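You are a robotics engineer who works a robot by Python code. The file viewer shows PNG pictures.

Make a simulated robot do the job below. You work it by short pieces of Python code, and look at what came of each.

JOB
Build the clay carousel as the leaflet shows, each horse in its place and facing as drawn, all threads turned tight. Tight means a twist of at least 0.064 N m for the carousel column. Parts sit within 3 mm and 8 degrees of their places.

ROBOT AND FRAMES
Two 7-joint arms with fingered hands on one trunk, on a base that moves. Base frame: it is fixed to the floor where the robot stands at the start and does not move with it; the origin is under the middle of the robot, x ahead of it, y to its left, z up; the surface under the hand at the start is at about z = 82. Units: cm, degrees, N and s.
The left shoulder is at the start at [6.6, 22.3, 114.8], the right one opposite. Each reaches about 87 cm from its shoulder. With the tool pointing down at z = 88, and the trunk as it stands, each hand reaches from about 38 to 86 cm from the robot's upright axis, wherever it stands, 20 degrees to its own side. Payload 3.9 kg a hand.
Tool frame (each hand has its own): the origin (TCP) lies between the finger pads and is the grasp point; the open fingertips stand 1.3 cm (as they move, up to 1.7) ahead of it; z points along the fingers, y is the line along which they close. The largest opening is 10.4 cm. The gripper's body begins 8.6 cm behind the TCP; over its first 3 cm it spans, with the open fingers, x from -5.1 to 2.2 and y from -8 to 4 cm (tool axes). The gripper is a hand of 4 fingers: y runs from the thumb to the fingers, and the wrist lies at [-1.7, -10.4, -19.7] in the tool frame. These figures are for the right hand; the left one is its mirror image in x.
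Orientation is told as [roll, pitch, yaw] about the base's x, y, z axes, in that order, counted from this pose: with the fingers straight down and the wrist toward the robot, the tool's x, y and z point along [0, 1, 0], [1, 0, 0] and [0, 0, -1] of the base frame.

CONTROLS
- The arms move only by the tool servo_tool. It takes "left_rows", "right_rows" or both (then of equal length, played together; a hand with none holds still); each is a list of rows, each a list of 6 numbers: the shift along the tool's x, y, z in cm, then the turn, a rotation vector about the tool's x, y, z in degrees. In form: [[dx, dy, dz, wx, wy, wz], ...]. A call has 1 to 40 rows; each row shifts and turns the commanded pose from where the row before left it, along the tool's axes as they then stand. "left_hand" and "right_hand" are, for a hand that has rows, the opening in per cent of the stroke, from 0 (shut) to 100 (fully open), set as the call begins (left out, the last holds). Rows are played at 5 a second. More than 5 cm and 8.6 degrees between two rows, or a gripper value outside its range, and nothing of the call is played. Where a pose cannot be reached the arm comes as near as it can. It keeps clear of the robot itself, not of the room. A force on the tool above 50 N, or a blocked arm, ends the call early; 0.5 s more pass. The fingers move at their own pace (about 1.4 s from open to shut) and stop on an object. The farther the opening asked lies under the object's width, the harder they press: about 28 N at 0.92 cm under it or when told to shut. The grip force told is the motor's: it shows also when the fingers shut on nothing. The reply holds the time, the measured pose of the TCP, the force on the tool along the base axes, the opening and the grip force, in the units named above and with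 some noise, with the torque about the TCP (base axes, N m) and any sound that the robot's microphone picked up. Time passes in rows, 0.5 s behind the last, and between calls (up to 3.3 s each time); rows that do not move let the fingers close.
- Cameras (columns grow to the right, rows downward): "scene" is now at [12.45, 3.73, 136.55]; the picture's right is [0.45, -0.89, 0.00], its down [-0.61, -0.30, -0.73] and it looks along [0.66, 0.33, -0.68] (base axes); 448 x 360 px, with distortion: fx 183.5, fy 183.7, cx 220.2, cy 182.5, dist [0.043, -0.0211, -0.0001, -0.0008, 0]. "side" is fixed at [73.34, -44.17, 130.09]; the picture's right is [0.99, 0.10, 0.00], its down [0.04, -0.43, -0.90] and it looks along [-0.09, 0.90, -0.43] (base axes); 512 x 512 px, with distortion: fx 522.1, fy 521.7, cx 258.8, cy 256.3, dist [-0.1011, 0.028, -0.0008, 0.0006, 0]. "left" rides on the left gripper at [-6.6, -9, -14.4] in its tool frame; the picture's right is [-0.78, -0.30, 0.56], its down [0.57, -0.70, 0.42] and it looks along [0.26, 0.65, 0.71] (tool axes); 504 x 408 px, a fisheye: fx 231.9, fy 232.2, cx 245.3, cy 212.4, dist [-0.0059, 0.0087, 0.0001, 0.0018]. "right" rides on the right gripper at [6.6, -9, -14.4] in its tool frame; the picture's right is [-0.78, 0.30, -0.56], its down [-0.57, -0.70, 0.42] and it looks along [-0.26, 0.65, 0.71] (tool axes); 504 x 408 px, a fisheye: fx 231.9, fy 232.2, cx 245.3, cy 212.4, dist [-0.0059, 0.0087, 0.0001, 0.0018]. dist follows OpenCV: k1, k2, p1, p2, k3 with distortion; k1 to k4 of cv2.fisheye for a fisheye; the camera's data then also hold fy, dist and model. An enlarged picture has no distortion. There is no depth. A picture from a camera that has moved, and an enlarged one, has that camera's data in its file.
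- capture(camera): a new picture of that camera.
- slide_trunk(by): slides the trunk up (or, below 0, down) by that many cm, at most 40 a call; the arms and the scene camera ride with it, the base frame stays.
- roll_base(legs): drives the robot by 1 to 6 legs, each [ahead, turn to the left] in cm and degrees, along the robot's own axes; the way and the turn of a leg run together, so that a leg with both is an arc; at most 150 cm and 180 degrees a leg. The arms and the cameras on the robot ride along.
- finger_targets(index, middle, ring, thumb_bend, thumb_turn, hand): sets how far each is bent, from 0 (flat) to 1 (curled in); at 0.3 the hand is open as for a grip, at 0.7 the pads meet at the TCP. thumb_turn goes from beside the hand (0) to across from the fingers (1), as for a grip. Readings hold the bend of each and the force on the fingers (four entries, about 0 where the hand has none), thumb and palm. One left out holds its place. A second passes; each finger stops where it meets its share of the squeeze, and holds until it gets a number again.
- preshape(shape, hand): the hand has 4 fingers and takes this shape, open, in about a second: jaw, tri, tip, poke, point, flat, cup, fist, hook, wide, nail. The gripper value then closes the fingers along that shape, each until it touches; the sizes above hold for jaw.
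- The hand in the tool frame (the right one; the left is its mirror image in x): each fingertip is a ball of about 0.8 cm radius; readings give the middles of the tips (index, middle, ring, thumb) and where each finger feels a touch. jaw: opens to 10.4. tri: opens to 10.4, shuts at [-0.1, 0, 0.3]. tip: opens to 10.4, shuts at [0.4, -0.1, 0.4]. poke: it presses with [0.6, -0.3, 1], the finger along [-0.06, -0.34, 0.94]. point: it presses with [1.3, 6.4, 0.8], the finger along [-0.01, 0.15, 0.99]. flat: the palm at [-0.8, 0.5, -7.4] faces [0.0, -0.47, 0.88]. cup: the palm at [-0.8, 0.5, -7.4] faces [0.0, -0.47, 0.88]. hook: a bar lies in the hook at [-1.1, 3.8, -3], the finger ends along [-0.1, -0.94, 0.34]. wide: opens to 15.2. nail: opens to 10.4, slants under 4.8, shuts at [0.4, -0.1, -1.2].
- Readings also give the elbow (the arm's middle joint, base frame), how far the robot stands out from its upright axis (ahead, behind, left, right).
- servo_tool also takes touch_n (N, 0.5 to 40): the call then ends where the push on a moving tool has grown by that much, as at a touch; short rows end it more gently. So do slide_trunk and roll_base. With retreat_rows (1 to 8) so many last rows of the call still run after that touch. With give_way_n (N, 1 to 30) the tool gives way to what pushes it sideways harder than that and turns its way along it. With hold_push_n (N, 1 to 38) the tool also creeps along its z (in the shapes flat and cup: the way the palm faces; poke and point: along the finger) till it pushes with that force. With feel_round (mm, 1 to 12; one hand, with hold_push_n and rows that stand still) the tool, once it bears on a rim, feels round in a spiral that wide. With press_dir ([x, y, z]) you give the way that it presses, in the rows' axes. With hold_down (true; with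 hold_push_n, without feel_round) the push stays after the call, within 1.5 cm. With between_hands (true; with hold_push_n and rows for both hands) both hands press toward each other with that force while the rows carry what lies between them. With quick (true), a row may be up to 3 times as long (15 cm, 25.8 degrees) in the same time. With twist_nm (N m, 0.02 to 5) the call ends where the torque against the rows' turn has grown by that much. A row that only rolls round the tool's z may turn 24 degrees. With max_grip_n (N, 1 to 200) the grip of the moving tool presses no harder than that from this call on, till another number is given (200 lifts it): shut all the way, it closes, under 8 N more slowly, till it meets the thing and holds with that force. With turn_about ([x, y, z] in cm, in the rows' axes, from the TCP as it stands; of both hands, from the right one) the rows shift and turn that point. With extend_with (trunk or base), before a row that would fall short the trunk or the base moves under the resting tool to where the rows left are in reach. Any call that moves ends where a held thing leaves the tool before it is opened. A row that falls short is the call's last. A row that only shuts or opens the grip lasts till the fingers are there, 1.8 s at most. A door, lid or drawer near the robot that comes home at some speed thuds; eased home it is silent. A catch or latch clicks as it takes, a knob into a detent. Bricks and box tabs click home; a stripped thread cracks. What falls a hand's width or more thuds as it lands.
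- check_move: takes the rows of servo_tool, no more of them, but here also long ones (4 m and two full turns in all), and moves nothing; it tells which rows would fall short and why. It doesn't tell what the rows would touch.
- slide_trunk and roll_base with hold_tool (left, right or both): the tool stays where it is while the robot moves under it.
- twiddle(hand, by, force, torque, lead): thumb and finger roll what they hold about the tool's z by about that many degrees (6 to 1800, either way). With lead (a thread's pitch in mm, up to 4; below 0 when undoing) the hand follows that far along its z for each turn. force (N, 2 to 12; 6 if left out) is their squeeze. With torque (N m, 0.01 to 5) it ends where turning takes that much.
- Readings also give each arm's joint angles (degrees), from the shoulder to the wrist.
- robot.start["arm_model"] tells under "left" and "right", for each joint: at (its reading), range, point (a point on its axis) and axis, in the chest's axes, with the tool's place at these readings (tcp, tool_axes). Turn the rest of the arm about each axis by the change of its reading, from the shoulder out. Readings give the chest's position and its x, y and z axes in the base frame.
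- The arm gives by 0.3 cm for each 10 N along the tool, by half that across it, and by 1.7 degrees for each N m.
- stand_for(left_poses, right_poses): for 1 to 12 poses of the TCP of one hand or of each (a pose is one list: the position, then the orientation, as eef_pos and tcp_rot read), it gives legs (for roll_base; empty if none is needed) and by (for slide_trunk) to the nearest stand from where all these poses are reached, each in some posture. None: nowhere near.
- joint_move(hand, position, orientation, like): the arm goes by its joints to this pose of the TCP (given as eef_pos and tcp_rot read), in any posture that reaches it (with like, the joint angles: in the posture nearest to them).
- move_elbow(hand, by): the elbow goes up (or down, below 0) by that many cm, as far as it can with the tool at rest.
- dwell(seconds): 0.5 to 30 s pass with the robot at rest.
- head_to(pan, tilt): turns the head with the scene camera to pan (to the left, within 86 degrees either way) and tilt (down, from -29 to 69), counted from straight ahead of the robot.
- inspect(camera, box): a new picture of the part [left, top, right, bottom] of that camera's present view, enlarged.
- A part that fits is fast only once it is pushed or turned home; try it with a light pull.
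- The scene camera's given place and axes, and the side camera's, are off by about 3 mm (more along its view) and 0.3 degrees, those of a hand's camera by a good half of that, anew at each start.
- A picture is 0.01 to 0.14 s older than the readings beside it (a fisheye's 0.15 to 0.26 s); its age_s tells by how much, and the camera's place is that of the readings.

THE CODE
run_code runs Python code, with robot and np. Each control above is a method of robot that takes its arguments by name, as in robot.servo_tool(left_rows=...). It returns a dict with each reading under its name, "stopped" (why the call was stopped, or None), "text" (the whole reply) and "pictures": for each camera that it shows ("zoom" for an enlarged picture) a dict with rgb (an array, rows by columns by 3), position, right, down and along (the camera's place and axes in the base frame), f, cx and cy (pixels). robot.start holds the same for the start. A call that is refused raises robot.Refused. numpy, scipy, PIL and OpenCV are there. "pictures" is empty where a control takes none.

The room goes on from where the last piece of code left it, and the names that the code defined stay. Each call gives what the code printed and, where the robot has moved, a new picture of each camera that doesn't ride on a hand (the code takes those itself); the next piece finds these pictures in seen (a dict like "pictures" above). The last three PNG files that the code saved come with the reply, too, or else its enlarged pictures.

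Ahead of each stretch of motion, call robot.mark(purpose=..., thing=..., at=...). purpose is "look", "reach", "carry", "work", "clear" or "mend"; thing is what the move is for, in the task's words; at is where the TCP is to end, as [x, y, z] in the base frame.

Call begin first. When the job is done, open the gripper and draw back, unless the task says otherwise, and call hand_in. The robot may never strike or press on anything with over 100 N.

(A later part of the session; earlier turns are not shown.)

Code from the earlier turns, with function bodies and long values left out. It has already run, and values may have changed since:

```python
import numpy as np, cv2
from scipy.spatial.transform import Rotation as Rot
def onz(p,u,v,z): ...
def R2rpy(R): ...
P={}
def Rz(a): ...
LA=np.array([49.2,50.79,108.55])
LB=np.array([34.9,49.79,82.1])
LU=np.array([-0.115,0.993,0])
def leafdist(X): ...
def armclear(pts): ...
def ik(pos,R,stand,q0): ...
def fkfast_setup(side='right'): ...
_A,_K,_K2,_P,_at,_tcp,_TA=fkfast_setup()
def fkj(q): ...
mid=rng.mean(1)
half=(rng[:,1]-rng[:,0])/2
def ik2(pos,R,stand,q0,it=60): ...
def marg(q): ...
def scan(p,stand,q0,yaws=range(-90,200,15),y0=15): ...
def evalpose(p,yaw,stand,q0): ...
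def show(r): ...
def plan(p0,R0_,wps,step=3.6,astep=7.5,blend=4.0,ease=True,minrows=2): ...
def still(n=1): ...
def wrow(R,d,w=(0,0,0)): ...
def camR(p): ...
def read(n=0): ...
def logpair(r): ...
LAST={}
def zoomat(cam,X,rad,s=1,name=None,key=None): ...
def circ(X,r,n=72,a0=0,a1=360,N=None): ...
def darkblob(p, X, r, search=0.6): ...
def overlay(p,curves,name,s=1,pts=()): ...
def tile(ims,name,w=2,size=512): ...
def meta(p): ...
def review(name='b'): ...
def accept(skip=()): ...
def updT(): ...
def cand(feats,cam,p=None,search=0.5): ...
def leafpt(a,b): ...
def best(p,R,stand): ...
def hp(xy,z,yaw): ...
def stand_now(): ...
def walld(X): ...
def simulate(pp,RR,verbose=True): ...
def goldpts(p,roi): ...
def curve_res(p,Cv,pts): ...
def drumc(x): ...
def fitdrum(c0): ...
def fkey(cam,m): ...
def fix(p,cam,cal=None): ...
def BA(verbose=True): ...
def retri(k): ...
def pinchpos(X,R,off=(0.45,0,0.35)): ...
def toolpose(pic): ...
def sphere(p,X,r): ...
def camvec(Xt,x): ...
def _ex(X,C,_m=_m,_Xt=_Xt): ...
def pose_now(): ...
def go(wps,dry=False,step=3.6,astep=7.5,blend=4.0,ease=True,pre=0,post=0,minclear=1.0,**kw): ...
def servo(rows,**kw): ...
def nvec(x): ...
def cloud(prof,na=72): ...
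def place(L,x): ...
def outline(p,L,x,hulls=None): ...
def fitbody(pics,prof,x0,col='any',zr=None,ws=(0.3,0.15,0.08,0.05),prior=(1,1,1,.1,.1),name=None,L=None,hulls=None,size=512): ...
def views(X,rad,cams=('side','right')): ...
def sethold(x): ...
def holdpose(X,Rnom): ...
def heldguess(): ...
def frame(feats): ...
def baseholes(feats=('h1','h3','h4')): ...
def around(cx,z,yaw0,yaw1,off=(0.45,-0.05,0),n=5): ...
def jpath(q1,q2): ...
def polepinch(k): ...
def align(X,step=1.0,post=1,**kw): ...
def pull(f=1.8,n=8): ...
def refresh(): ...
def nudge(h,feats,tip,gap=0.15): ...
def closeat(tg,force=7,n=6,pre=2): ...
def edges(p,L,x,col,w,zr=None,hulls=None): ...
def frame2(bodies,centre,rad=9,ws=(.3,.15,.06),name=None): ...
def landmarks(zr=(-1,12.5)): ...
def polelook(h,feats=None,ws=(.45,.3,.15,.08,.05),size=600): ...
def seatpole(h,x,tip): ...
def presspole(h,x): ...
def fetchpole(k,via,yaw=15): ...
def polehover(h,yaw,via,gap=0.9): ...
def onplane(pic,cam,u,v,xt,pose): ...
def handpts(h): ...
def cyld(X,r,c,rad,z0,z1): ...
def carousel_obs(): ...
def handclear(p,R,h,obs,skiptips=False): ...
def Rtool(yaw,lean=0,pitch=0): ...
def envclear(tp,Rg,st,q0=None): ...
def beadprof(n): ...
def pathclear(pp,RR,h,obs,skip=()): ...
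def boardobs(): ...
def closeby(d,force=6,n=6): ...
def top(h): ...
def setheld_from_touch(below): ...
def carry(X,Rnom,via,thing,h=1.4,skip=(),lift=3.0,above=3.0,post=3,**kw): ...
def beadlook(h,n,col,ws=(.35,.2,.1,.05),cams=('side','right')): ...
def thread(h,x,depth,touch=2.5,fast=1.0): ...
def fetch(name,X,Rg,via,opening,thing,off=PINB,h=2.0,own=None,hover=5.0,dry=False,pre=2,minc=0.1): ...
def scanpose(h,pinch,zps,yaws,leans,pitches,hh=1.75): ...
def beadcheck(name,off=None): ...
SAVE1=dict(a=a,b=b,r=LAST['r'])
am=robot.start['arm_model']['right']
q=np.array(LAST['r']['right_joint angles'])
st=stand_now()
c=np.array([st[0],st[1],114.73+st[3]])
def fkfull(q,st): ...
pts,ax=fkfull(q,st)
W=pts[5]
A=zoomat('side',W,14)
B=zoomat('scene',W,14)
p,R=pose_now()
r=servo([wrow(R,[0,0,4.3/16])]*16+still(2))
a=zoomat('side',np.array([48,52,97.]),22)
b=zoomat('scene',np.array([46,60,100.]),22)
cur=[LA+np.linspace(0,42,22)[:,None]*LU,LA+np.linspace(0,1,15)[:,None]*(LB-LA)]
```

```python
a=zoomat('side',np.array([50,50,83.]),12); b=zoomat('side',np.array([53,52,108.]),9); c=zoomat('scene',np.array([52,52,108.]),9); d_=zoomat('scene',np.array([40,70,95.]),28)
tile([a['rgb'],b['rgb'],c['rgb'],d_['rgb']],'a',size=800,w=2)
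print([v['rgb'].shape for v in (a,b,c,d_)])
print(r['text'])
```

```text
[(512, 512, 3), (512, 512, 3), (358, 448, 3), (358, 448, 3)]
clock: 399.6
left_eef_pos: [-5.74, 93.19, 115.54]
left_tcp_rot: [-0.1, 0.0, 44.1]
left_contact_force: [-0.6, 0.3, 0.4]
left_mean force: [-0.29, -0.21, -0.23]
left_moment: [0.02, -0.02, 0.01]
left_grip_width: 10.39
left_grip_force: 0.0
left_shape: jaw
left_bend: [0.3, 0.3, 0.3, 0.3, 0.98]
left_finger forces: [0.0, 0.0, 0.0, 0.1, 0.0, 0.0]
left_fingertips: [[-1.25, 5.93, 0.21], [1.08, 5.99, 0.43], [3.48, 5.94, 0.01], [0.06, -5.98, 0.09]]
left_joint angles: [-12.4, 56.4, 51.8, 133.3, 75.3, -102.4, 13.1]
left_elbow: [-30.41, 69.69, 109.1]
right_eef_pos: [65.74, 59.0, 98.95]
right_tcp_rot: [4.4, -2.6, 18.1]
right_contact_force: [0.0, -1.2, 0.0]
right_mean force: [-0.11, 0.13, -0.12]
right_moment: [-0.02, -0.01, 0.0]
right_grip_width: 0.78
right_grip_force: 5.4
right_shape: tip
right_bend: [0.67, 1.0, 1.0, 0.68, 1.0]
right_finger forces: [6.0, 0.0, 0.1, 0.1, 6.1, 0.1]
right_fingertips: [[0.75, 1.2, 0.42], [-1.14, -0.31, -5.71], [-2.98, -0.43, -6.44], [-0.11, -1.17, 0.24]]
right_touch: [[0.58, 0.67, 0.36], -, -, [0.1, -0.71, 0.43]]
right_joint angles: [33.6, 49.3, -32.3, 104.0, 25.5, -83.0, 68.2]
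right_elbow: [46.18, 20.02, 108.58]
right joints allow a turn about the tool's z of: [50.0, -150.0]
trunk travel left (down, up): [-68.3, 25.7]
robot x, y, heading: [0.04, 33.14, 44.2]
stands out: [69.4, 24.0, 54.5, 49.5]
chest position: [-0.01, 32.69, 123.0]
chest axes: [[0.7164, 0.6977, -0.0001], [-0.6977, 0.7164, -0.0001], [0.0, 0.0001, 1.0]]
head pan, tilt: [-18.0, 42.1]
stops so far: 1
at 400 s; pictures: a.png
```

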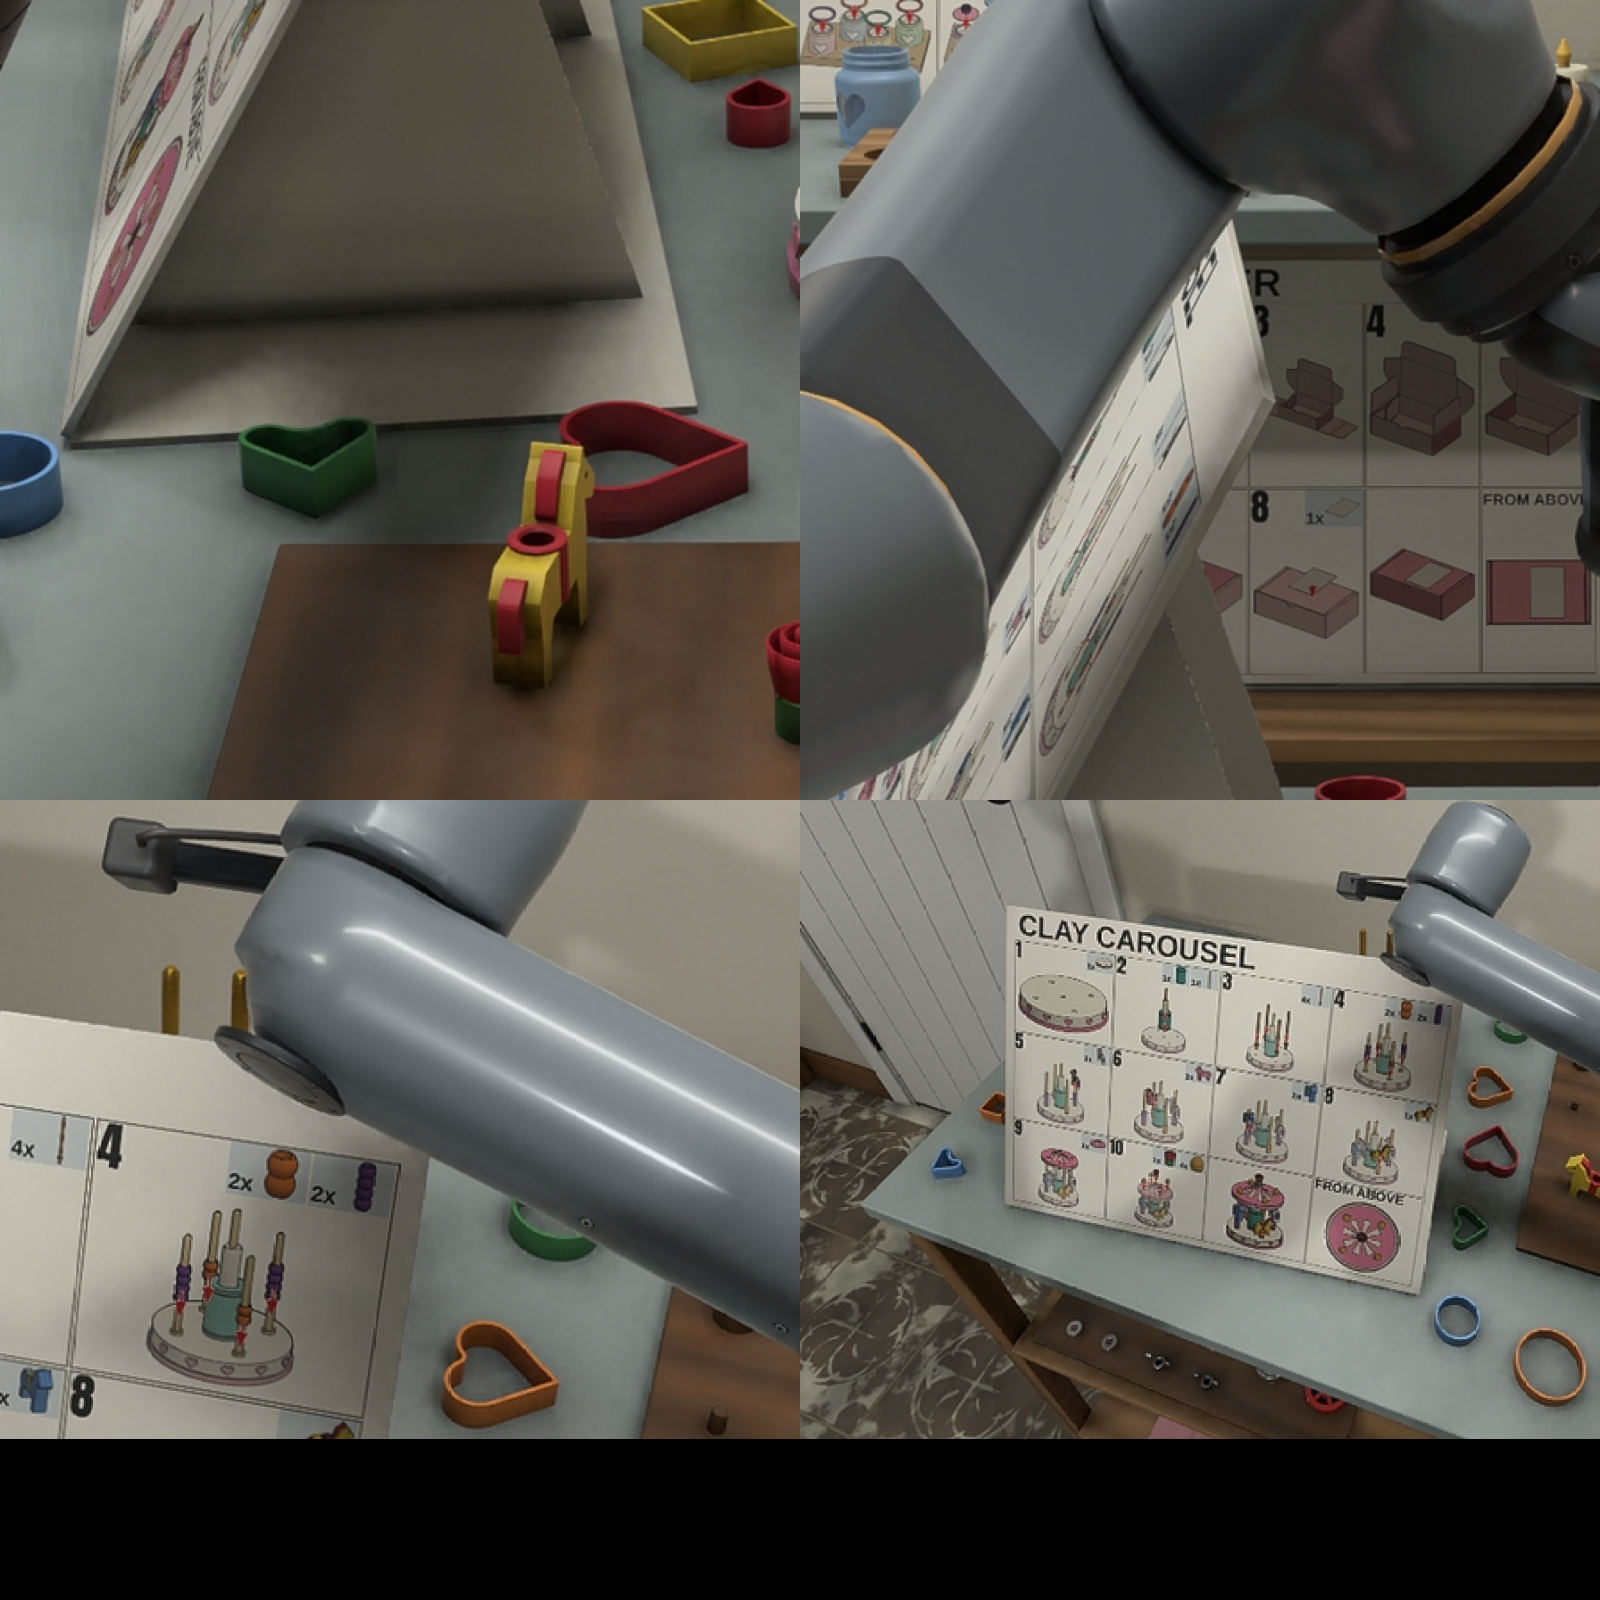

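```python
sa=512/800; ss=448/800
fa=fix(a,'side'); fb=fix(b,'side'); fd=fix(d_,'scene')
n1=onz(fa,63*sa,436*sa,82.35); n2=onz(fa,695*sa,407*sa,82.35); tc=onz(fb,470*sa,400*sa,108.55)
tl=onz(fd,207*ss,106*ss,108.55); bl=onz(fd,205*ss,407*ss,82.2); br=onz(fd,622*ss,493*ss,82.2)
print('near front',n1,'near rear',n2,'top corner',tc,'top far',tl,'bottom far',bl,'bottom near',br)
print('old: top',LA,'bottom',LB,'far top',LA+42*LU,'far bottom',LB+42*LU, np.degrees(np.arctan2(LU[1],LU[0])))
print('new heading',np.degrees(np.arctan2(*(bl-br)[[1,0]])),np.degrees(np.arctan2(*(tl-tc)[[1,0]])),np.degrees(np.arctan2(*(n2-n1)[[1,0]]))+90,np.linalg.norm(bl-br))
s0=robot.start['pictures']['side']; print(s0.keys())
from PIL import Image
Image.fromarray(np.hstack([cv2.resize(s0['rgb'][100:330,90:320],(800,800),interpolation=cv2.INTER_CUBIC),cv2.resize(seen['side']['rgb'][100:330,90:320],(800,800),interpolation=cv2.INTER_CUBIC)])).save('a.png')
```

```text
near front [40.05 48.19 82.35] near rear [58.76 52.14 82.35] top corner [ 54.87  50.86 108.55] top far [ 44.91  91.87 108.55] bottom far [30.3  88.62 82.2 ] bottom near [40.64 47.67 82.2 ]
old: top [ 49.2   50.79 108.55] bottom [34.9  49.79 82.1 ] far top [ 44.37  92.5  108.55] far bottom [30.07 91.5  82.1 ] 96.60603415322898
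new heading 104.16984067799883 103.64889558794907 101.9122081245357 42.23490511962253
dict_keys(['position', 'right', 'down', 'along', 'f', 'cx', 'cy', 'fy', 'dist', 'model', 'age_s', 'rgb'])
at 400 s; pictures: a.png
```

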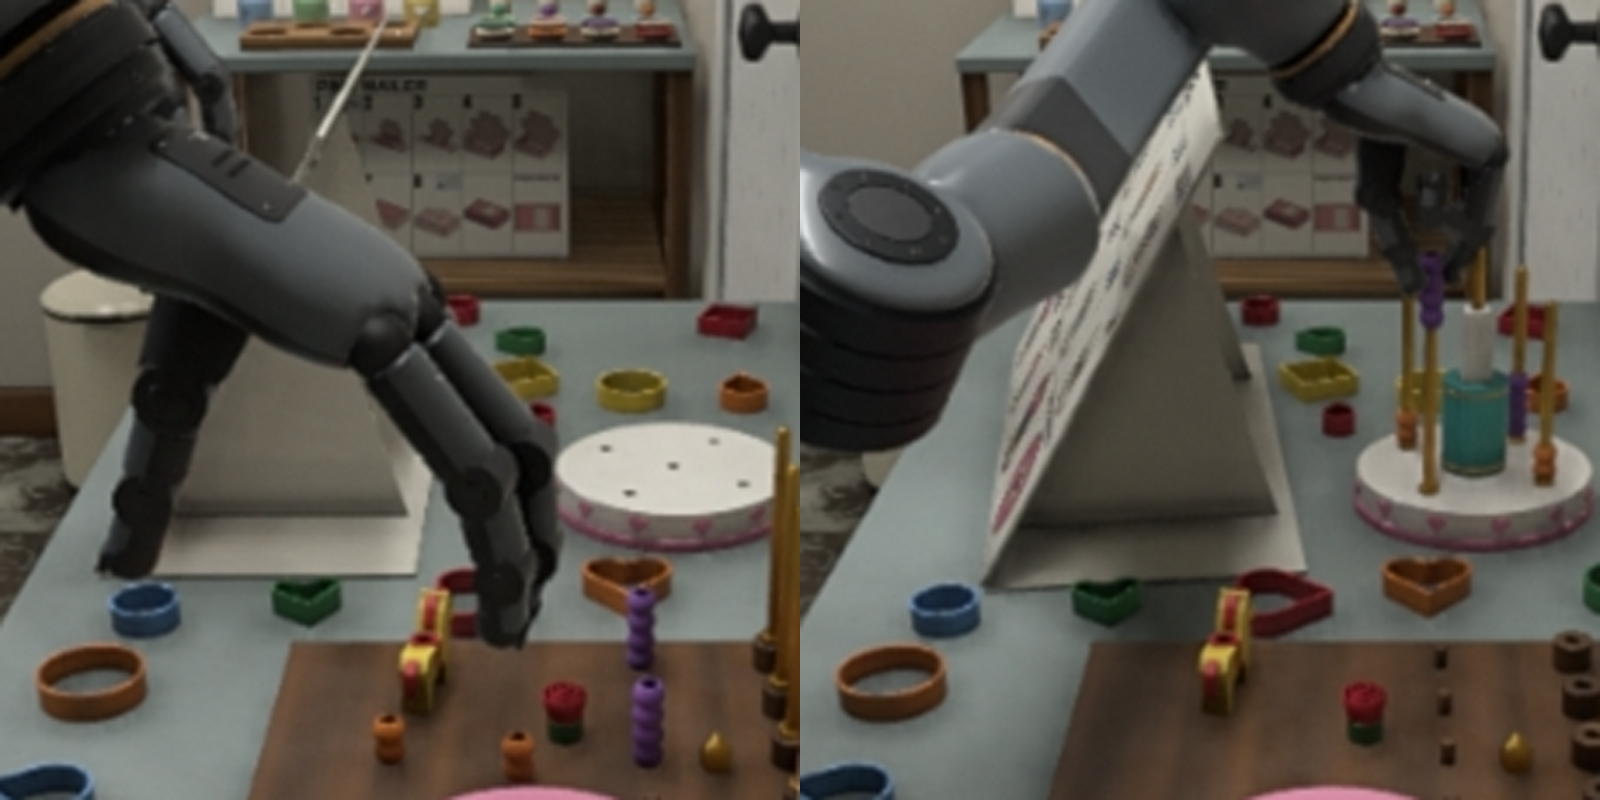

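```python
LEAF0=dict(A=LA.copy(),B=LB.copy(),U=LU.copy())
def setleaf(A,B,U):
    global LA,LB,LU
    LA,LB,LU=np.array(A,float),np.array(B,float),np.array(U,float)/np.linalg.norm(U)
u1=np.array([np.cos(np.radians(103)),np.sin(np.radians(103)),0])
LEAF1=dict(A=np.array([54.87,50.86,108.55]),B=np.array([40.4,47.7,82.1]),U=u1)
setleaf(**LEAF1)
def armspheres(q,st):
    pts,ax=fkfull(q,st); W=pts[5]; E=pts[4]+ax[4]*((W-pts[4])@ax[4]); a6=(W-E)/np.linalg.norm(W-E)
    p,R,_,_=fkj(np.array(q,float)); Rc=Rz(st[2]); p=Rc@p+np.array([st[0],st[1],114.73+st[3]]); R=Rc@R
    S=[];N=[]
    def add(n,X,r): S.append(np.r_[X,r]); N.append(n)
    for s in np.linspace(0,1,8): add('upper',pts[1]*(1-s)+pts[3]*s,6.3)
    for s in (-3,3): add('elbow',pts[3]+s*ax[3],6.0)
    for s in (.5,1): add('fore',pts[3]*(1-s)+pts[4]*s,5.2)
    for s in np.linspace(0,1,14): add('fore',pts[4]*(1-s)+E*s,4.5-1.1*s)
    add('cap',E-1.0*a6,3.1)
    for s in (-3,-1,1.1): add('j6',W+s*a6,4.1)
    for s in (3,6): add('j7',W+s*ax[6],3.7)
    cam=p+R@np.array([6.6,-9,-14.4]); fl=W+7*ax[6]
    add('cam',cam-R@np.array([-.26,.65,.71])*.9,2.0)
    for s in (.3,.6,.8): add('bracket',fl*(1-s)+cam*s-R@np.array([-.26,.65,.71])*1.2*s,1.6)
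    return np.array(S),N
def armclr(q,st):
    S,N=armspheres(q,st); dl=leafdist(S[:,:3])-S[:,3]; dw=np.array([walld(s[:3])[0] for s in S])-S[:,3]
    i=dl.argmin(); return dl[i],N[i],dw.min()
qn=np.array(r['right_joint angles']); st=stand_now()
S,N=armspheres(qn,st); print(armclr(qn,st))
A=zoomat('side',np.array([52,40,112.]),24); B=zoomat('scene',np.array([52,45,112.]),20)
tile([overlay(fix(v,cn),[sphere(v,s[:3],s[3]) for s in S[6::2]]+[sphere(v,s[:3],s[3]) for s,n in zip(S,N) if n in('cap','cam','j6')],None) for v,cn in ((A,'side'),(B,'scene'))],'a',size=800,w=2)
setleaf(**LEAF0)
print('old leaflet, hover',armclr([35.3,50.7,-32.1,104.7,27.6,-84.2,68.3],st),'contact',armclr(SAVE1['r']['right_joint angles'],st))
OB=carousel_obs()
for yaw in (18,30,40,48,55,62,70,80,90):
    Rg=Rtool(yaw,4); out=[]
    for z in (94,91.3):
        tp=pinchpos([*P['h4'][:2],z],Rg,[.35,-.05,.35]); q_,e,_=ik2(tp,Rg,st,qn,60)
        setleaf(**LEAF1); c1=armclr(q_,st); setleaf(**LEAF0); c0=armclr(q_,st)
        hc=handclear(tp,Rg,2.0,OB); hc.pop('h4'); k=min(hc,key=hc.get)
        out.append('z%.0f e%.1f new %.1f %s old %.1f hand %.2f %s'%(z,e,c1[0],c1[1],c0[0],hc[k],k))
    print(yaw,out,q_.round())
setleaf(**LEAF1)
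```

```text
(np.float64(3.112567936718995), 'fore', np.float64(21.57206840537347))
old leaflet, hover (np.float64(3.3676362297899627), 'fore', np.float64(21.413258536610606)) contact (np.float64(-1.5203541496778654), 'cap', np.float64(21.41829646545575))
18 ['z94 e0.0 new -0.5 j6 old -0.9 hand 1.37 col', 'z91 e0.0 new -3.2 j6 old -1.0 hand 0.79 drum'] [ 35.  52. -43.  98.  27. -74.  74.]
30 ['z94 e0.0 new -0.6 fore old 0.3 hand 0.88 col', 'z91 e0.0 new -2.7 j6 old 0.0 hand 0.41 col'] [ 33.  54. -41.  99.  32. -66.  62.]
40 ['z94 e0.0 new -0.6 fore old 1.6 hand 0.39 pin', 'z91 e0.0 new -2.8 fore old 1.0 hand -0.16 col'] [ 32.  55. -39.  98.  38. -61.  49.]
48 ['z94 e0.0 new -0.1 cam old 2.9 hand 0.04 pin', 'z91 e0.0 new -2.5 cap old 2.2 hand -0.45 col'] [ 33.  56. -39.  97.  45. -57.  39.]
55 ['z94 e0.0 new 0.0 cam old 4.2 hand -0.06 pin', 'z91 e0.0 new -1.8 cap old 3.3 hand -0.53 col'] [ 33.  57. -38.  96.  51. -55.  29.]
62 ['z94 e0.0 new 0.3 cam old 5.4 hand 0.06 pin', 'z91 e0.0 new -0.5 cap old 4.7 hand -0.44 col'] [ 34.  57. -38.  94.  58. -54.  18.]
70 ['z94 e0.0 new 0.9 cam old 6.2 hand 0.42 pin', 'z91 e0.0 new 0.9 cam old 6.2 hand -0.13 col'] [ 36.  57. -37.  91.  67. -54.   6.]
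80 ['z94 e0.0 new 1.9 cam old 7.4 hand 0.54 pin', 'z91 e0.0 new 2.0 cam old 7.5 hand 0.10 pin'] [ 38.  56. -36.  87.  76. -56. -10.]
90 ['z94 e0.0 new 3.5 cam old 9.0 hand 0.32 pin', 'z91 e0.0 new 3.6 cam old 9.1 hand -0.20 pin'] [ 41.  54. -35.  81.  84. -61. -25.]
at 400 s; pictures: a.png
```

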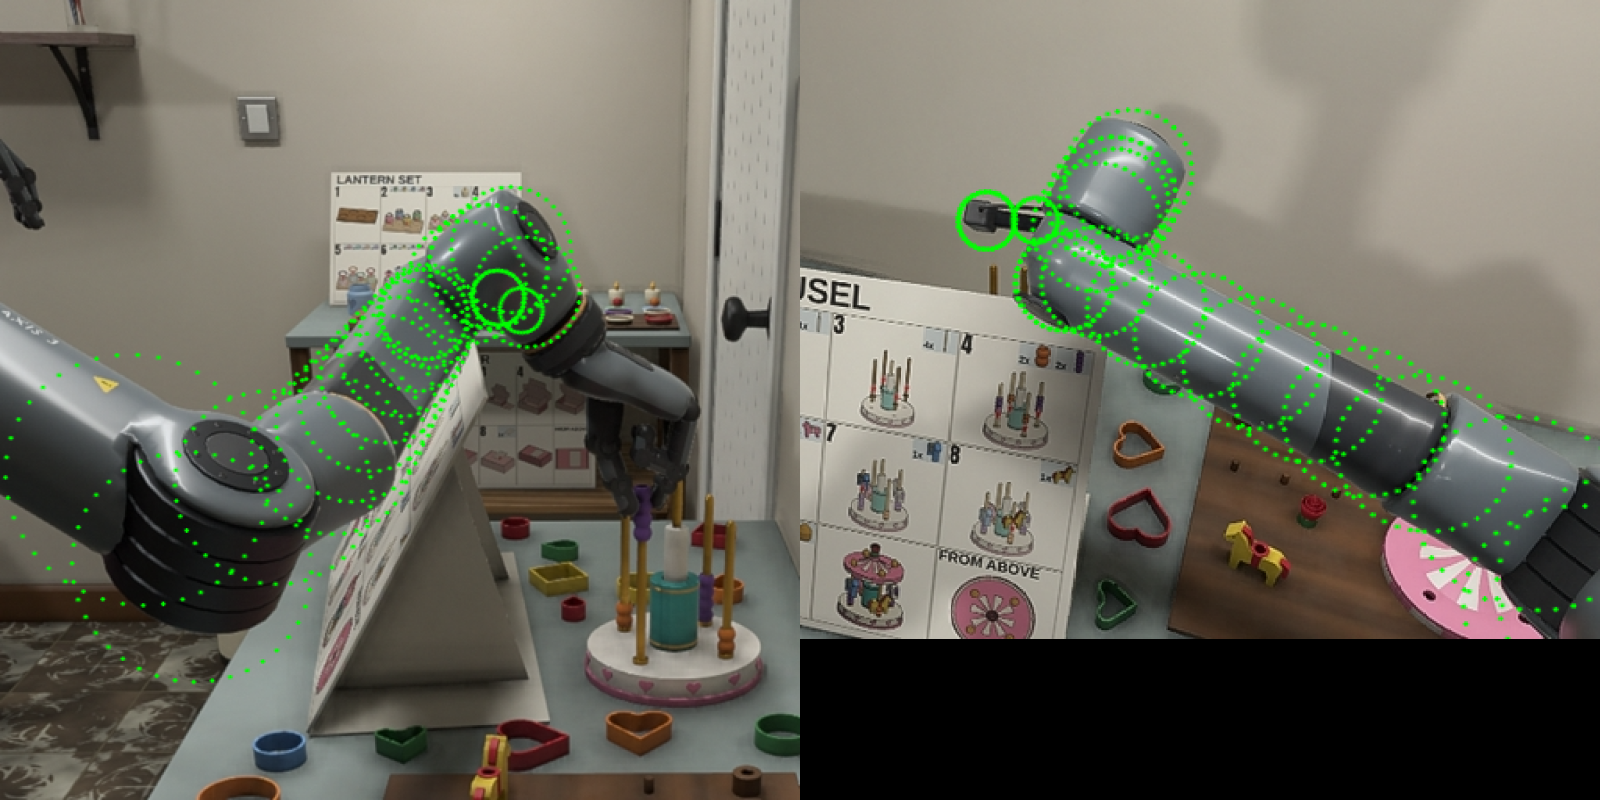

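```python
q_=qn.copy()
for yaw in (90,100,110,120,130,140,150):
    Rg=Rtool(yaw,4,-2.5); out=[]
    for z in (100,94,91.3,90.5):
        tp=pinchpos([*P['h4'][:2],z],Rg,[.35,-.05,.35]); q_,e,_=ik2(tp,Rg,st,q_,60)
        c1=armclr(q_,st)
        hc=handclear(tp,Rg,2.0,OB); own=hc.pop('h4'); k=min(hc,key=hc.get)
        out.append('z%.0f e%.1f leaf %.1f %s wall %.0f hand %.2f %s'%(z,e,c1[0],c1[1],c1[2],hc[k],k))
    print(yaw,out,q_.round())
import dis
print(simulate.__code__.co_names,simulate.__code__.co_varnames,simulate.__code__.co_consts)
```

```text
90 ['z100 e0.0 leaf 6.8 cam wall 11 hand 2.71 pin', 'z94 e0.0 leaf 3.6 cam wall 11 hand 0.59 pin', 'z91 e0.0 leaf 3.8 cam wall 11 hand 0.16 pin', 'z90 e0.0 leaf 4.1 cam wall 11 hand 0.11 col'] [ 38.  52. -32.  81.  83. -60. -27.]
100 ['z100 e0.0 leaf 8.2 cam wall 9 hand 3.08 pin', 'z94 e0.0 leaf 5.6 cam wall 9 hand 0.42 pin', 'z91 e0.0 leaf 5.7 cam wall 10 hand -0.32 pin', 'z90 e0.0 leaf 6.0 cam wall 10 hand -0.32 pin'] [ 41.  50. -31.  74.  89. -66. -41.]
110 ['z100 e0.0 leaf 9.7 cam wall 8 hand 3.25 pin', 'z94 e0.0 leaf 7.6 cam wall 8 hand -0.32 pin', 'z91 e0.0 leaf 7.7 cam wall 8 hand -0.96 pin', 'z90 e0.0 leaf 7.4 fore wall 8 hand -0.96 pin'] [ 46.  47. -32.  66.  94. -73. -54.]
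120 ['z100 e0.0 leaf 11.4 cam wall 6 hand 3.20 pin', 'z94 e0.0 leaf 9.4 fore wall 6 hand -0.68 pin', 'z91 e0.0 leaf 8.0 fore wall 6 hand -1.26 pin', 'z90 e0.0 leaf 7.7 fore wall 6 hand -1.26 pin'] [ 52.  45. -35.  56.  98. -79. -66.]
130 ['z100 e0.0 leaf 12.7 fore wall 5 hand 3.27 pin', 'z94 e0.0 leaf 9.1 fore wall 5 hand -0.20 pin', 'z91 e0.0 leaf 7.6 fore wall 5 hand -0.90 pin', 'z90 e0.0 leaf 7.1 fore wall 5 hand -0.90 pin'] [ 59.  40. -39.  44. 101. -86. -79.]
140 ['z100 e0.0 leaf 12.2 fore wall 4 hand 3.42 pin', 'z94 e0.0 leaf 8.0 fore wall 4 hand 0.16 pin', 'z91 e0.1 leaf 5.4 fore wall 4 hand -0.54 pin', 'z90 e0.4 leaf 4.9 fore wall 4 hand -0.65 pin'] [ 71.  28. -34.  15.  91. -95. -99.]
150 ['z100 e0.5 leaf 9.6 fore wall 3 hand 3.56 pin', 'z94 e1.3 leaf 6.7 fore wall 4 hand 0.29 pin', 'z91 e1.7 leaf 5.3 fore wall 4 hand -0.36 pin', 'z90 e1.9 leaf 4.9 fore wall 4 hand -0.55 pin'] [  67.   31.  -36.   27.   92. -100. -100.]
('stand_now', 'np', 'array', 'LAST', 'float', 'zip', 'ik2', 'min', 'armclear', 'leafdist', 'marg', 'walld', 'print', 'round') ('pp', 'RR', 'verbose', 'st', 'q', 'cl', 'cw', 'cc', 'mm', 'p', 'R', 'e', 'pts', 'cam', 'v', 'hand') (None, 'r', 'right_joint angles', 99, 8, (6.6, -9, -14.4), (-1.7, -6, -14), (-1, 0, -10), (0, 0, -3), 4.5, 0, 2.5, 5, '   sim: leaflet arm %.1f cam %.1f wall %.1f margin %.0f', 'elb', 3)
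at 400 s; pictures: none, as the robot has not moved
```

```python
for yaw in (10,18,26,34):
  for lean in (15,20,25,30,35):
    Rg=Rtool(yaw,lean,-2.5); out=[]; q_=qn.copy()
    for z in (97,94,91.3,89.5,88.4):
        tp=pinchpos([*P['h4'][:2],z],Rg,[.35,-.05,.35]); q_,e,_=ik2(tp,Rg,st,q_,30)
        c1=armclr(q_,st)
        hc=handclear(tp,Rg,2.0,OB); own=hc.pop('h4'); k=min(hc,key=hc.get)
        out.append('z%.0f L%.1f %s H%.2f %s'%(z,c1[0],c1[1],hc[k],k))
    print(yaw,lean,' | '.join(out),'own %.2f'%own,q_.round())
```

```text
10 15 z97 L1.2 j6 H2.65 pin | z94 L-1.5 j6 H2.03 col | z91 L-3.5 j6 H1.09 drum | z90 L-3.9 j6 H0.88 drum | z88 L-3.7 j6 H0.88 drum own 0.21 [ 24.  47. -37.  98.  16. -67.  85.]
10 20 z97 L0.8 j6 H2.69 pin | z94 L-1.7 j6 H2.07 col | z91 L-2.7 j6 H1.12 drum | z90 L-3.0 j6 H0.92 drum | z88 L-2.9 j6 H0.92 drum own 0.77 [ 20.  44. -31.  99.  14. -63.  83.]
10 25 z97 L0.7 j6 H2.71 pin | z94 L-1.1 j6 H2.09 col | z91 L-1.6 j6 H1.15 drum | z90 L-2.0 fore H0.94 drum | z88 L-2.3 fore H0.94 drum own 0.77 [ 16.  40. -26.  99.  13. -59.  81.]
10 30 z97 L0.9 j6 H2.73 pin | z94 L-0.1 j6 H2.11 col | z91 L-0.7 fore H1.19 drum | z90 L-1.2 fore H0.96 drum | z88 L-1.5 cap H0.96 drum own 0.77 [ 13.  37. -22.  99.  12. -55.  80.]
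10 35 z97 L1.5 j6 H2.76 pin | z94 L0.4 cam H2.14 col | z91 L0.0 fore H1.22 drum | z90 L-0.4 cap H0.99 drum | z88 L-0.6 cap H0.99 drum own 0.76 [ 10.  35. -19.  99.  13. -50.  78.]
18 15 z97 L1.3 j6 H2.30 pin | z94 L-1.5 j6 H1.70 col | z91 L-2.9 j6 H0.89 drum | z90 L-2.8 j6 H0.55 drum | z88 L-3.0 fore H0.53 drum own 0.21 [ 24.  49. -37.  98.  21. -61.  77.]
18 20 z97 L1.1 fore H2.42 pin | z94 L-1.0 j6 H1.80 col | z91 L-1.5 j6 H0.92 drum | z90 L-1.9 fore H0.65 drum | z88 L-2.0 cap H0.65 drum own 0.77 [ 20.  47. -32.  99.  21. -57.  76.]
18 25 z97 L1.2 fore H2.48 pin | z94 L-0.1 j6 H1.86 col | z91 L-0.7 fore H0.95 drum | z90 L-0.9 cap H0.71 drum | z88 L-1.0 cap H0.71 drum own 0.77 [ 17.  45. -27.  99.  22. -53.  74.]
18 30 z97 L1.6 fore H2.50 pin | z94 L0.7 fore H1.88 col | z91 L0.2 cap H0.99 drum | z90 L0.0 cap H0.73 drum | z88 L-0.0 cap H0.73 drum own 0.77 [ 14.  43. -24.  99.  23. -49.  72.]
18 35 z97 L2.2 fore H2.52 pin | z94 L0.8 cam H1.90 col | z91 L0.7 cam H1.02 drum | z90 L1.0 cap H0.75 drum | z88 L1.0 cap H0.75 drum own 0.76 [ 11.  41. -20.  98.  25. -45.  70.]
26 15 z97 L1.3 fore H1.94 pin | z94 L-0.8 fore H1.38 col | z91 L-1.7 fore H0.73 drum | z90 L-1.9 fore H0.25 drum | z88 L-1.9 cap H0.17 drum own 0.21 [ 24.  52. -36.  98.  27. -55.  68.]
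26 20 z97 L1.4 fore H2.08 pin | z94 L-0.3 fore H1.49 col | z91 L-0.8 fore H0.76 drum | z90 L-0.9 cap H0.34 drum | z88 L-0.9 cap H0.31 drum own 0.77 [ 21.  50. -32.  98.  29. -52.  66.]
26 25 z97 L1.7 fore H2.20 pin | z94 L0.5 fore H1.59 col | z91 L0.2 cap H0.79 drum | z90 L0.2 cap H0.44 drum | z88 L0.2 cap H0.43 drum own 0.77 [ 18.  48. -28.  98.  31. -48.  64.]
26 30 z97 L2.2 cap H2.28 pin | z94 L1.2 cam H1.66 col | z91 L1.0 cam H0.82 drum | z90 L1.2 cap H0.51 drum | z88 L1.3 cap H0.51 drum own 0.77 [ 16.  47. -25.  97.  35. -45.  62.]
26 35 z97 L2.9 cap H2.32 pin | z94 L1.4 cam H1.70 col | z91 L1.3 cam H0.85 drum | z90 L2.2 cam H0.55 drum | z88 L2.4 cap H0.55 drum own 0.76 [ 14.  46. -22.  97.  38. -41.  59.]
34 15 z97 L1.8 fore H1.57 pin | z94 L-0.5 fore H1.09 col | z91 L-1.1 fore H0.61 drum | z90 L-1.1 cap H-0.02 drum | z88 L-1.0 cap H-0.18 drum own 0.21 [ 25.  53. -35.  97.  35. -51.  57.]
34 20 z97 L2.1 cap H1.74 pin | z94 L0.3 cap H1.19 col | z91 L-0.1 cap H0.64 drum | z90 L0.0 cap H0.07 drum | z88 L0.2 cap H-0.03 drum own 0.77 [ 22.  52. -32.  97.  39. -48.  55.]
34 25 z97 L2.5 cap H1.86 pin | z94 L1.1 cap H1.29 col | z91 L1.0 cap H0.67 drum | z90 L1.1 cap H0.15 drum | z88 L1.3 cap H0.09 drum own 0.77 [ 20.  51. -28.  96.  43. -45.  52.]
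34 30 z97 L3.2 cap H1.98 pin | z94 L1.8 cam H1.38 col | z91 L1.6 cam H0.70 drum | z90 L2.3 cap H0.23 drum | z88 L2.5 cap H0.21 drum own 0.77 [ 18.  50. -26.  95.  48. -42.  49.]
34 35 z97 L3.9 cap H2.08 pin | z94 L2.3 cam H1.46 col | z91 L2.2 cam H0.73 drum | z90 L3.0 cam H0.31 drum | z88 L3.5 cam H0.31 drum own 0.76 [ 17.  49. -23.  94.  53. -40.  45.]
at 400 s; pictures: none, as the robot has not moved
```

```python
res=[]
for yaw in (26,34,42,50,58,66,74,82,90):
  q0=qn.copy()
  for lean in (-5,4,20,28,36,44):
    Rg=Rtool(yaw,lean,-2.5); q_=q0.copy(); L=99;H=99;O=99; out=[]
    for z in (100,97,95,93,91.5):
        tp=pinchpos([*P['h4'][:2],z],Rg,[.35,-.05,.35]); q_,e,_=ik2(tp,Rg,st,q_,30)
        c1=armclr(q_,st); hc=handclear(tp,Rg,2.0,OB); O=min(O,hc.pop('h4')); L=min(L,c1[0]); H=min(H,min(hc.values()))
        if z in (93,91.5): out.append('z%.1f L%.1f %s H%.2f O%.2f'%(z,L,c1[1],H,O))
    if L>1: print(yaw,lean,' | '.join(out),q_.round())
```

```text
26 36 z93.0 L1.2 cam H1.71 O0.76 | z91.5 L1.2 cam H0.98 O0.76 [ 14.  48. -20. 100.  41. -44.  61.]
26 44 z93.0 L2.2 cam H1.74 O0.76 | z91.5 L2.2 cam H1.04 O0.76 [ 11.  46. -17.  99.  48. -39.  56.]
34 28 z93.0 L1.3 cam H1.31 O0.77 | z91.5 L1.3 cam H0.82 O0.77 [ 20.  53. -26.  99.  47. -46.  52.]
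34 36 z93.0 L2.2 cam H1.48 O0.76 | z91.5 L2.2 cam H0.87 O0.76 [ 17.  51. -21.  97.  55. -43.  46.]
34 44 z93.0 L3.8 cam H1.56 O0.76 | z91.5 L3.8 cam H0.92 O0.76 [ 15.  48. -16.  95.  64. -40.  39.]
42 28 z93.0 L2.1 cam H0.99 O0.77 | z91.5 L2.1 cam H0.75 O0.77 [ 22.  54. -25.  95.  60. -46.  37.]
42 36 z93.0 L3.6 cam H1.16 O0.76 | z91.5 L3.6 cam H0.80 O0.76 [ 20.  50. -19.  93.  68. -45.  30.]
42 44 z93.0 L5.4 cam H1.31 O0.76 | z91.5 L5.4 cam H0.84 O0.76 [ 18.  45. -12.  89.  76. -47.  23.]
50 20 z93.0 L1.6 cam H0.52 O0.77 | z91.5 L1.6 cam H0.34 O0.77 [ 27.  56. -30.  94.  62. -48.  29.]
50 28 z93.0 L3.1 cam H0.68 O0.77 | z91.5 L3.1 cam H0.66 O0.77 [ 25.  53. -24.  91.  71. -49.  22.]
50 36 z93.0 L5.0 cam H0.85 O0.76 | z91.5 L5.0 cam H0.77 O0.76 [ 23.  48. -16.  87.  78. -52.  15.]
50 44 z93.0 L7.0 cam H0.98 O0.76 | z91.5 L7.0 cam H0.81 O0.76 [ 23.  42.  -9.  82.  83. -56.   9.]
58 20 z93.0 L2.5 cam H0.31 O0.77 | z91.5 L2.5 cam H-0.05 O0.77 [ 29.  55. -28.  90.  72. -51.  14.]
58 28 z93.0 L4.4 cam H0.41 O0.77 | z91.5 L4.4 cam H0.25 O0.77 [ 28.  51. -21.  85.  79. -55.   8.]
58 36 z93.0 L6.5 cam H0.54 O0.76 | z91.5 L6.5 cam H0.52 O0.76 [ 28.  46. -14.  79.  84. -59.   3.]
58 44 z93.0 L8.6 cam H0.67 O0.76 | z91.5 L8.6 cam H0.67 O0.76 [ 28.  41.  -8.  73.  88. -64.  -2.]
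66 20 z93.0 L3.7 cam H0.16 O0.77 | z91.5 L3.7 cam H-0.29 O0.77 [ 32.  53. -26.  85.  80. -56.   1.]
66 28 z93.0 L5.8 cam H0.21 O0.77 | z91.5 L5.8 cam H-0.17 O0.77 [ 32.  48. -20.  78.  85. -61.  -4.]
66 36 z93.0 L8.0 cam H0.24 O0.76 | z91.5 L8.0 cam H0.10 O0.76 [ 33.  44. -14.  71.  89. -66.  -8.]
66 44 z93.0 L10.2 cam H0.32 O0.76 | z91.5 L10.2 cam H0.31 O0.76 [ 35.  40. -10.  62.  93. -72. -12.]
74 20 z93.0 L5.0 cam H0.06 O0.77 | z91.5 L5.0 cam H-0.34 O0.77 [ 35.  50. -25.  78.  85. -62. -12.]
74 28 z93.0 L7.3 cam H0.02 O0.77 | z91.5 L7.3 cam H-0.45 O0.77 [ 37.  46. -20.  70.  90. -67. -15.]
74 36 z93.0 L9.5 cam H0.07 O0.76 | z91.5 L9.5 cam H-0.44 O0.76 [ 40.  42. -16.  60.  94. -73. -19.]
74 44 z93.0 L11.7 cam H-0.24 O0.76 | z91.5 L11.4 fore H-0.49 O0.76 [ 44.  39. -13.  48.  96. -79. -23.]
82 4 z93.0 L2.0 cam H0.61 O0.48 | z91.5 L2.0 cam H0.37 O0.48 [ 36.  56. -34.  87.  78. -55. -14.]
82 20 z93.0 L6.4 cam H0.16 O0.77 | z91.5 L6.4 cam H-0.25 O0.77 [ 40.  48. -25.  71.  90. -67. -23.]
82 28 z93.0 L8.7 cam H-0.46 O0.77 | z91.5 L8.7 cam H-1.05 O0.77 [ 43.  44. -22.  60.  94. -74. -26.]
82 36 z93.0 L10.8 fore H-0.83 O0.76 | z91.5 L10.3 fore H-1.42 O0.76 [ 48.  40. -19.  47.  97. -80. -30.]
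82 44 z93.0 L9.4 fore H-0.83 O0.76 | z91.5 L9.4 fore H-1.35 O0.76 [ 56.  34. -10.  28.  91. -88. -35.]
90 -5 z93.0 L1.5 cam H0.81 O-0.08 | z91.5 L1.5 cam H0.19 O-0.11 [ 37.  58. -37.  91.  76. -52. -21.]
90 4 z93.0 L3.5 cam H0.41 O0.48 | z91.5 L3.5 cam H0.21 O0.48 [ 38.  54. -32.  82.  84. -60. -26.]
90 20 z93.0 L7.9 cam H0.25 O0.77 | z91.5 L7.9 cam H0.02 O0.77 [ 45.  46. -27.  63.  94. -73. -33.]
90 28 z93.0 L10.1 fore H-0.19 O0.77 | z91.5 L9.5 fore H-0.79 O0.77 [ 50.  41. -25.  48.  97. -80. -37.]
90 36 z93.0 L8.4 fore H-0.82 O0.76 | z91.5 L7.6 fore H-1.02 O0.76 [ 65.  32. -18.  16.  91. -89. -48.]
90 44 z93.0 L9.2 fore H-0.82 O0.76 | z91.5 L9.0 fore H-1.30 O0.76 [ 55.  34. -12.  33.  92. -93. -37.]
at 400 s; pictures: none, as the robot has not moved
```

```python
def simulate(pp,RR,verbose=True):
    st=stand_now(); q=np.array(LAST['r']['right_joint angles'],float); cl=(99,''); cw=99; mm=99; ch=99
    for p,R in zip(pp,RR):
        q,e,pts=ik2(p,R,st,q,8); c=armclr(q,st)
        if c[0]<cl[0]: cl=(c[0],c[1])
        hand=np.array([p+R@np.array(v) for v in ((-1.7,-6,-14),(-1,0,-10),(0,0,-3))])
        ch=min(ch,leafdist(hand).min()-4.5); cw=min(cw,c[2],min(walld(h_)[0] for h_ in hand)-4.5); mm=min(mm,(half-np.abs(q-mid)).min())
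    if verbose: print('   sim: leaflet arm %.1f (%s) hand %.1f wall %.1f margin %.0f'%(cl[0],cl[1],ch,cw,mm),q.round(),'elb',pts[3].round())
    SIMQ['q']=q
    return min(cl[0],ch,cw)
SIMQ={}
x=beadlook('h4',4,'purple')
p,R=pose_now(); t=LAST['r']['right_touch']; tp_=LAST['r']['right_fingertips']
m=(np.array(t[0])+np.array(t[3]))/2; a_=np.array(tp_[0])-np.array(tp_[3]); a_/=np.linalg.norm(a_); print(m,a_,p+R@m, R@a_)
aw=R@a_; aw[2]=0; aw/=np.linalg.norm(aw)
pin0=p+R@m; pinax=np.r_[P['h4'][:2],pin0[2]]; mloc=R.T@(pinax-p); print('pole axis in tool',mloc)
def pivpose(z,dy,lam):
    Rg=Rz(dy)@Rot.from_rotvec(aw*np.radians(lam)).as_matrix()@R
    return np.r_[P['h4'][:2],z]-Rg@mloc,Rg
for dy in (22,28,34):
  for lam in (24,30,36):
    q_=qn.copy(); out=[]
    for z in (96.5,93,91.3,89.5):
        tp,Rg=pivpose(z,dy,lam); q_,e,_=ik2(tp,Rg,st,q_,30); c1=armclr(q_,st); hc=handclear(tp,Rg,2.0,OB); O=hc.pop('h4'); k=min(hc,key=hc.get)
        out.append('z%.0f L%.1f %s H%.2f %s O%.2f'%(z,c1[0],c1[1],hc[k],k,O))
    print(dy,lam,R2rpy(Rg).round(),' | '.join(out))
```

```text
frame2 [-0.17  0.14  0.    0.23  0.09 -0.07] n [182, 238, 154, 169, 278, 105] med 0.011
   fit [65.54 59.37 95.49] tilt [-1.18 -0.48] [] sd [0.01 0.02 0.01] [0.31 0.35] n [262, 171] grow [0.01 0.01] med 0.008
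   held at [ 0.19 -0.12  3.43] axis [0.074, 0.026, -0.997]
foot-poletop [ 0.02  0.05 -1.15]
[ 0.34 -0.02  0.4 ] [0.34 0.94 0.07] [65.52 59.28 98.53] [ 0.78  0.62 -0.  ]
pole axis in tool [ 0.37 -0.01  0.4 ]
22 24 [27.  6. 41.] z96 L5.2 cap H1.49 pin O0.81 | z93 L3.0 cap H0.87 col O0.81 | z91 L2.4 cap H0.50 drum O0.81 | z90 L2.3 cap H-0.23 drum O0.81
22 30 [33.  8. 41.] z96 L6.6 cap H1.57 pin O0.81 | z93 L4.8 cap H0.95 col O0.81 | z91 L4.3 cap H0.48 drum O0.81 | z90 L4.2 cap H-0.20 drum O0.81
22 36 [38.  9. 42.] z96 L8.0 cap H1.63 pin O0.81 | z93 L6.6 cap H0.91 h3 O0.81 | z91 L6.3 cap H0.46 drum O0.81 | z90 L6.3 cap H-0.14 drum O0.81
28 24 [27.  6. 47.] z96 L6.4 cam H1.18 pin O0.81 | z93 L4.4 cap H0.56 col O0.81 | z91 L3.8 cap H0.46 drum O0.81 | z90 L3.6 cap H-0.44 drum O0.81
28 30 [33.  8. 47.] z96 L7.6 cam H1.29 pin O0.81 | z93 L6.1 cam H0.67 col O0.81 | z91 L5.9 cam H0.45 drum O0.81 | z90 L5.7 cap H-0.45 drum O0.81
28 36 [38.  9. 48.] z96 L8.9 cam H1.36 pin O0.81 | z93 L7.7 cam H0.74 col O0.81 | z91 L7.5 cam H0.39 h3 O0.81 | z90 L7.6 cam H-0.41 drum O0.81
34 24 [27.  6. 53.] z96 L6.9 cam H0.82 pin O0.81 | z93 L5.2 cam H0.27 col O0.81 | z91 L5.0 cam H0.20 col O0.81 | z90 L5.1 cap H-0.59 drum O0.81
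34 30 [33.  8. 53.] z96 L8.2 cam H0.96 pin O0.81 | z93 L6.9 cam H0.35 col O0.81 | z91 L6.6 cam H0.34 col O0.81 | z90 L6.7 cam H-0.65 drum O0.81
34 36 [38.  9. 54.] z96 L9.7 cam H1.05 pin O0.81 | z93 L8.5 cam H0.43 col O0.81 | z91 L8.3 cam H0.17 h3 O0.81 | z90 L8.4 cam H-0.64 drum O0.81
at 400 s; pictures: a.png
```

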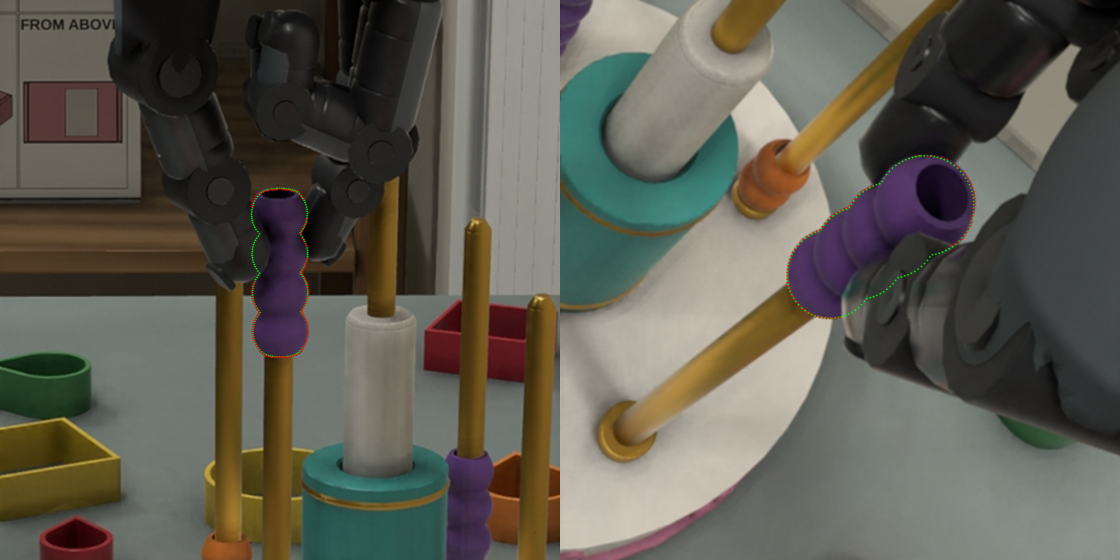

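```python
def rows_through(poses,p0=None,R0=None):
    if p0 is None: p0,R0=pose_now()
    rows=[]
    for p1,R1 in poses:
        rows.append(list(map(float,np.r_[R0.T@(p1-p0),np.degrees(Rot.from_matrix(R0.T@R1).as_rotvec())]))); p0,R0=p1,R1
    return rows
keys=np.array([[pin0[2],0,0],[97.1,12,2],[96.6,18,14],[95.8,22,30]]); ns=[5,4,5]
seq=[keys[i]+(keys[i+1]-keys[i])*(j+1)/n for i,n in enumerate(ns) for j in range(n)]
poses=[pivpose(*s) for s in seq]
print(simulate([a for a,_ in poses],[b for _,b in poses])); pathclear([a for a,_ in poses],[b for _,b in poses],2.0,OB)
rows=rows_through(poses); print(robot.check_move(right_rows=rows)['text'].split('\n')[0]); print(np.round(rows,2)[[0,6,-1]])
```

```text
sim: leaflet arm 1.9 (fore) hand 2.6 wall 9.3 margin 34 [ 28.  51. -18.  91.  69. -63.  35.] elb [ 46.  17. 108.]
1.9433061176461708
   hand clearance 0.81 (h4)
every row is in reach
[[-0.02  0.    0.29  0.32  0.49 -2.36]
 [-0.04  0.01  0.14  1.29  2.83 -1.26]
 [-0.1   0.03  0.16  1.5   2.9  -0.45]]
at 400 s; pictures: scene, side
```

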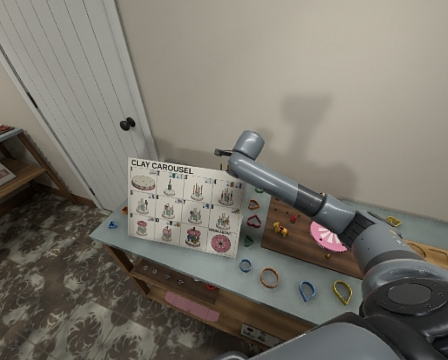

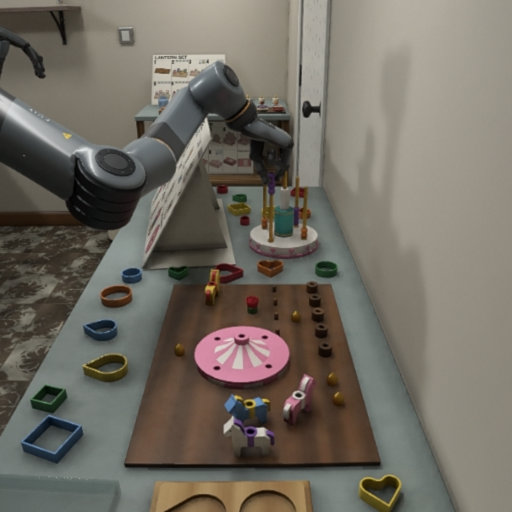

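```python
robot.mark(purpose='mend',thing='purple bead',at=list(map(float,poses[-1][0])))
r=servo(rows+still(2),touch_n=2.5,max_grip_n=3.5,right_hand=0); print(r['right_fingertips'],r.get('right_touch'))
print(armclr(r['right_joint angles'],stand_now()))
tile([v['rgb'] for v in views(P['h4']+[0,0,9],6,('side','right'))]+[zoomat('side',np.array([55,52,110.]),12)['rgb']],'a',size=533,w=3)
```

```text
stop: None | t 403.0 | pos [65.9  58.92 95.86] rot [32.5  7.4 41.2] | F [ 0.2 -1.3 -0.5] M [-0.01 -0.03  0.04] | w 0.84 gf 3.8
   q [ 27.4  50.8 -17.6  91.6  68.9 -62.5  35.2] elb [ 45.35  17.3  108.39] chest z 123.02 ff [3.6, 0.0, 0.0, 0.1, 3.6, 0.1]
   >> right joints allow a turn about the tool's z of: [120.0, -70.0]
   >> stops so far: 1
   now [65.89 58.88 95.89] [32.53  7.41 41.22]
[[0.73, 1.28, 0.34], [-1.06, -0.27, -5.35], [-3.05, -0.59, -5.98], [0.08, -1.32, 0.34]] [[0.71, 0.66, 0.38], None, None, [0.17, -0.59, 0.34]]
(np.float64(6.1131124240931936), 'cap', np.float64(13.208712328854807))
at 403 s; pictures: scene, side, a.png
```

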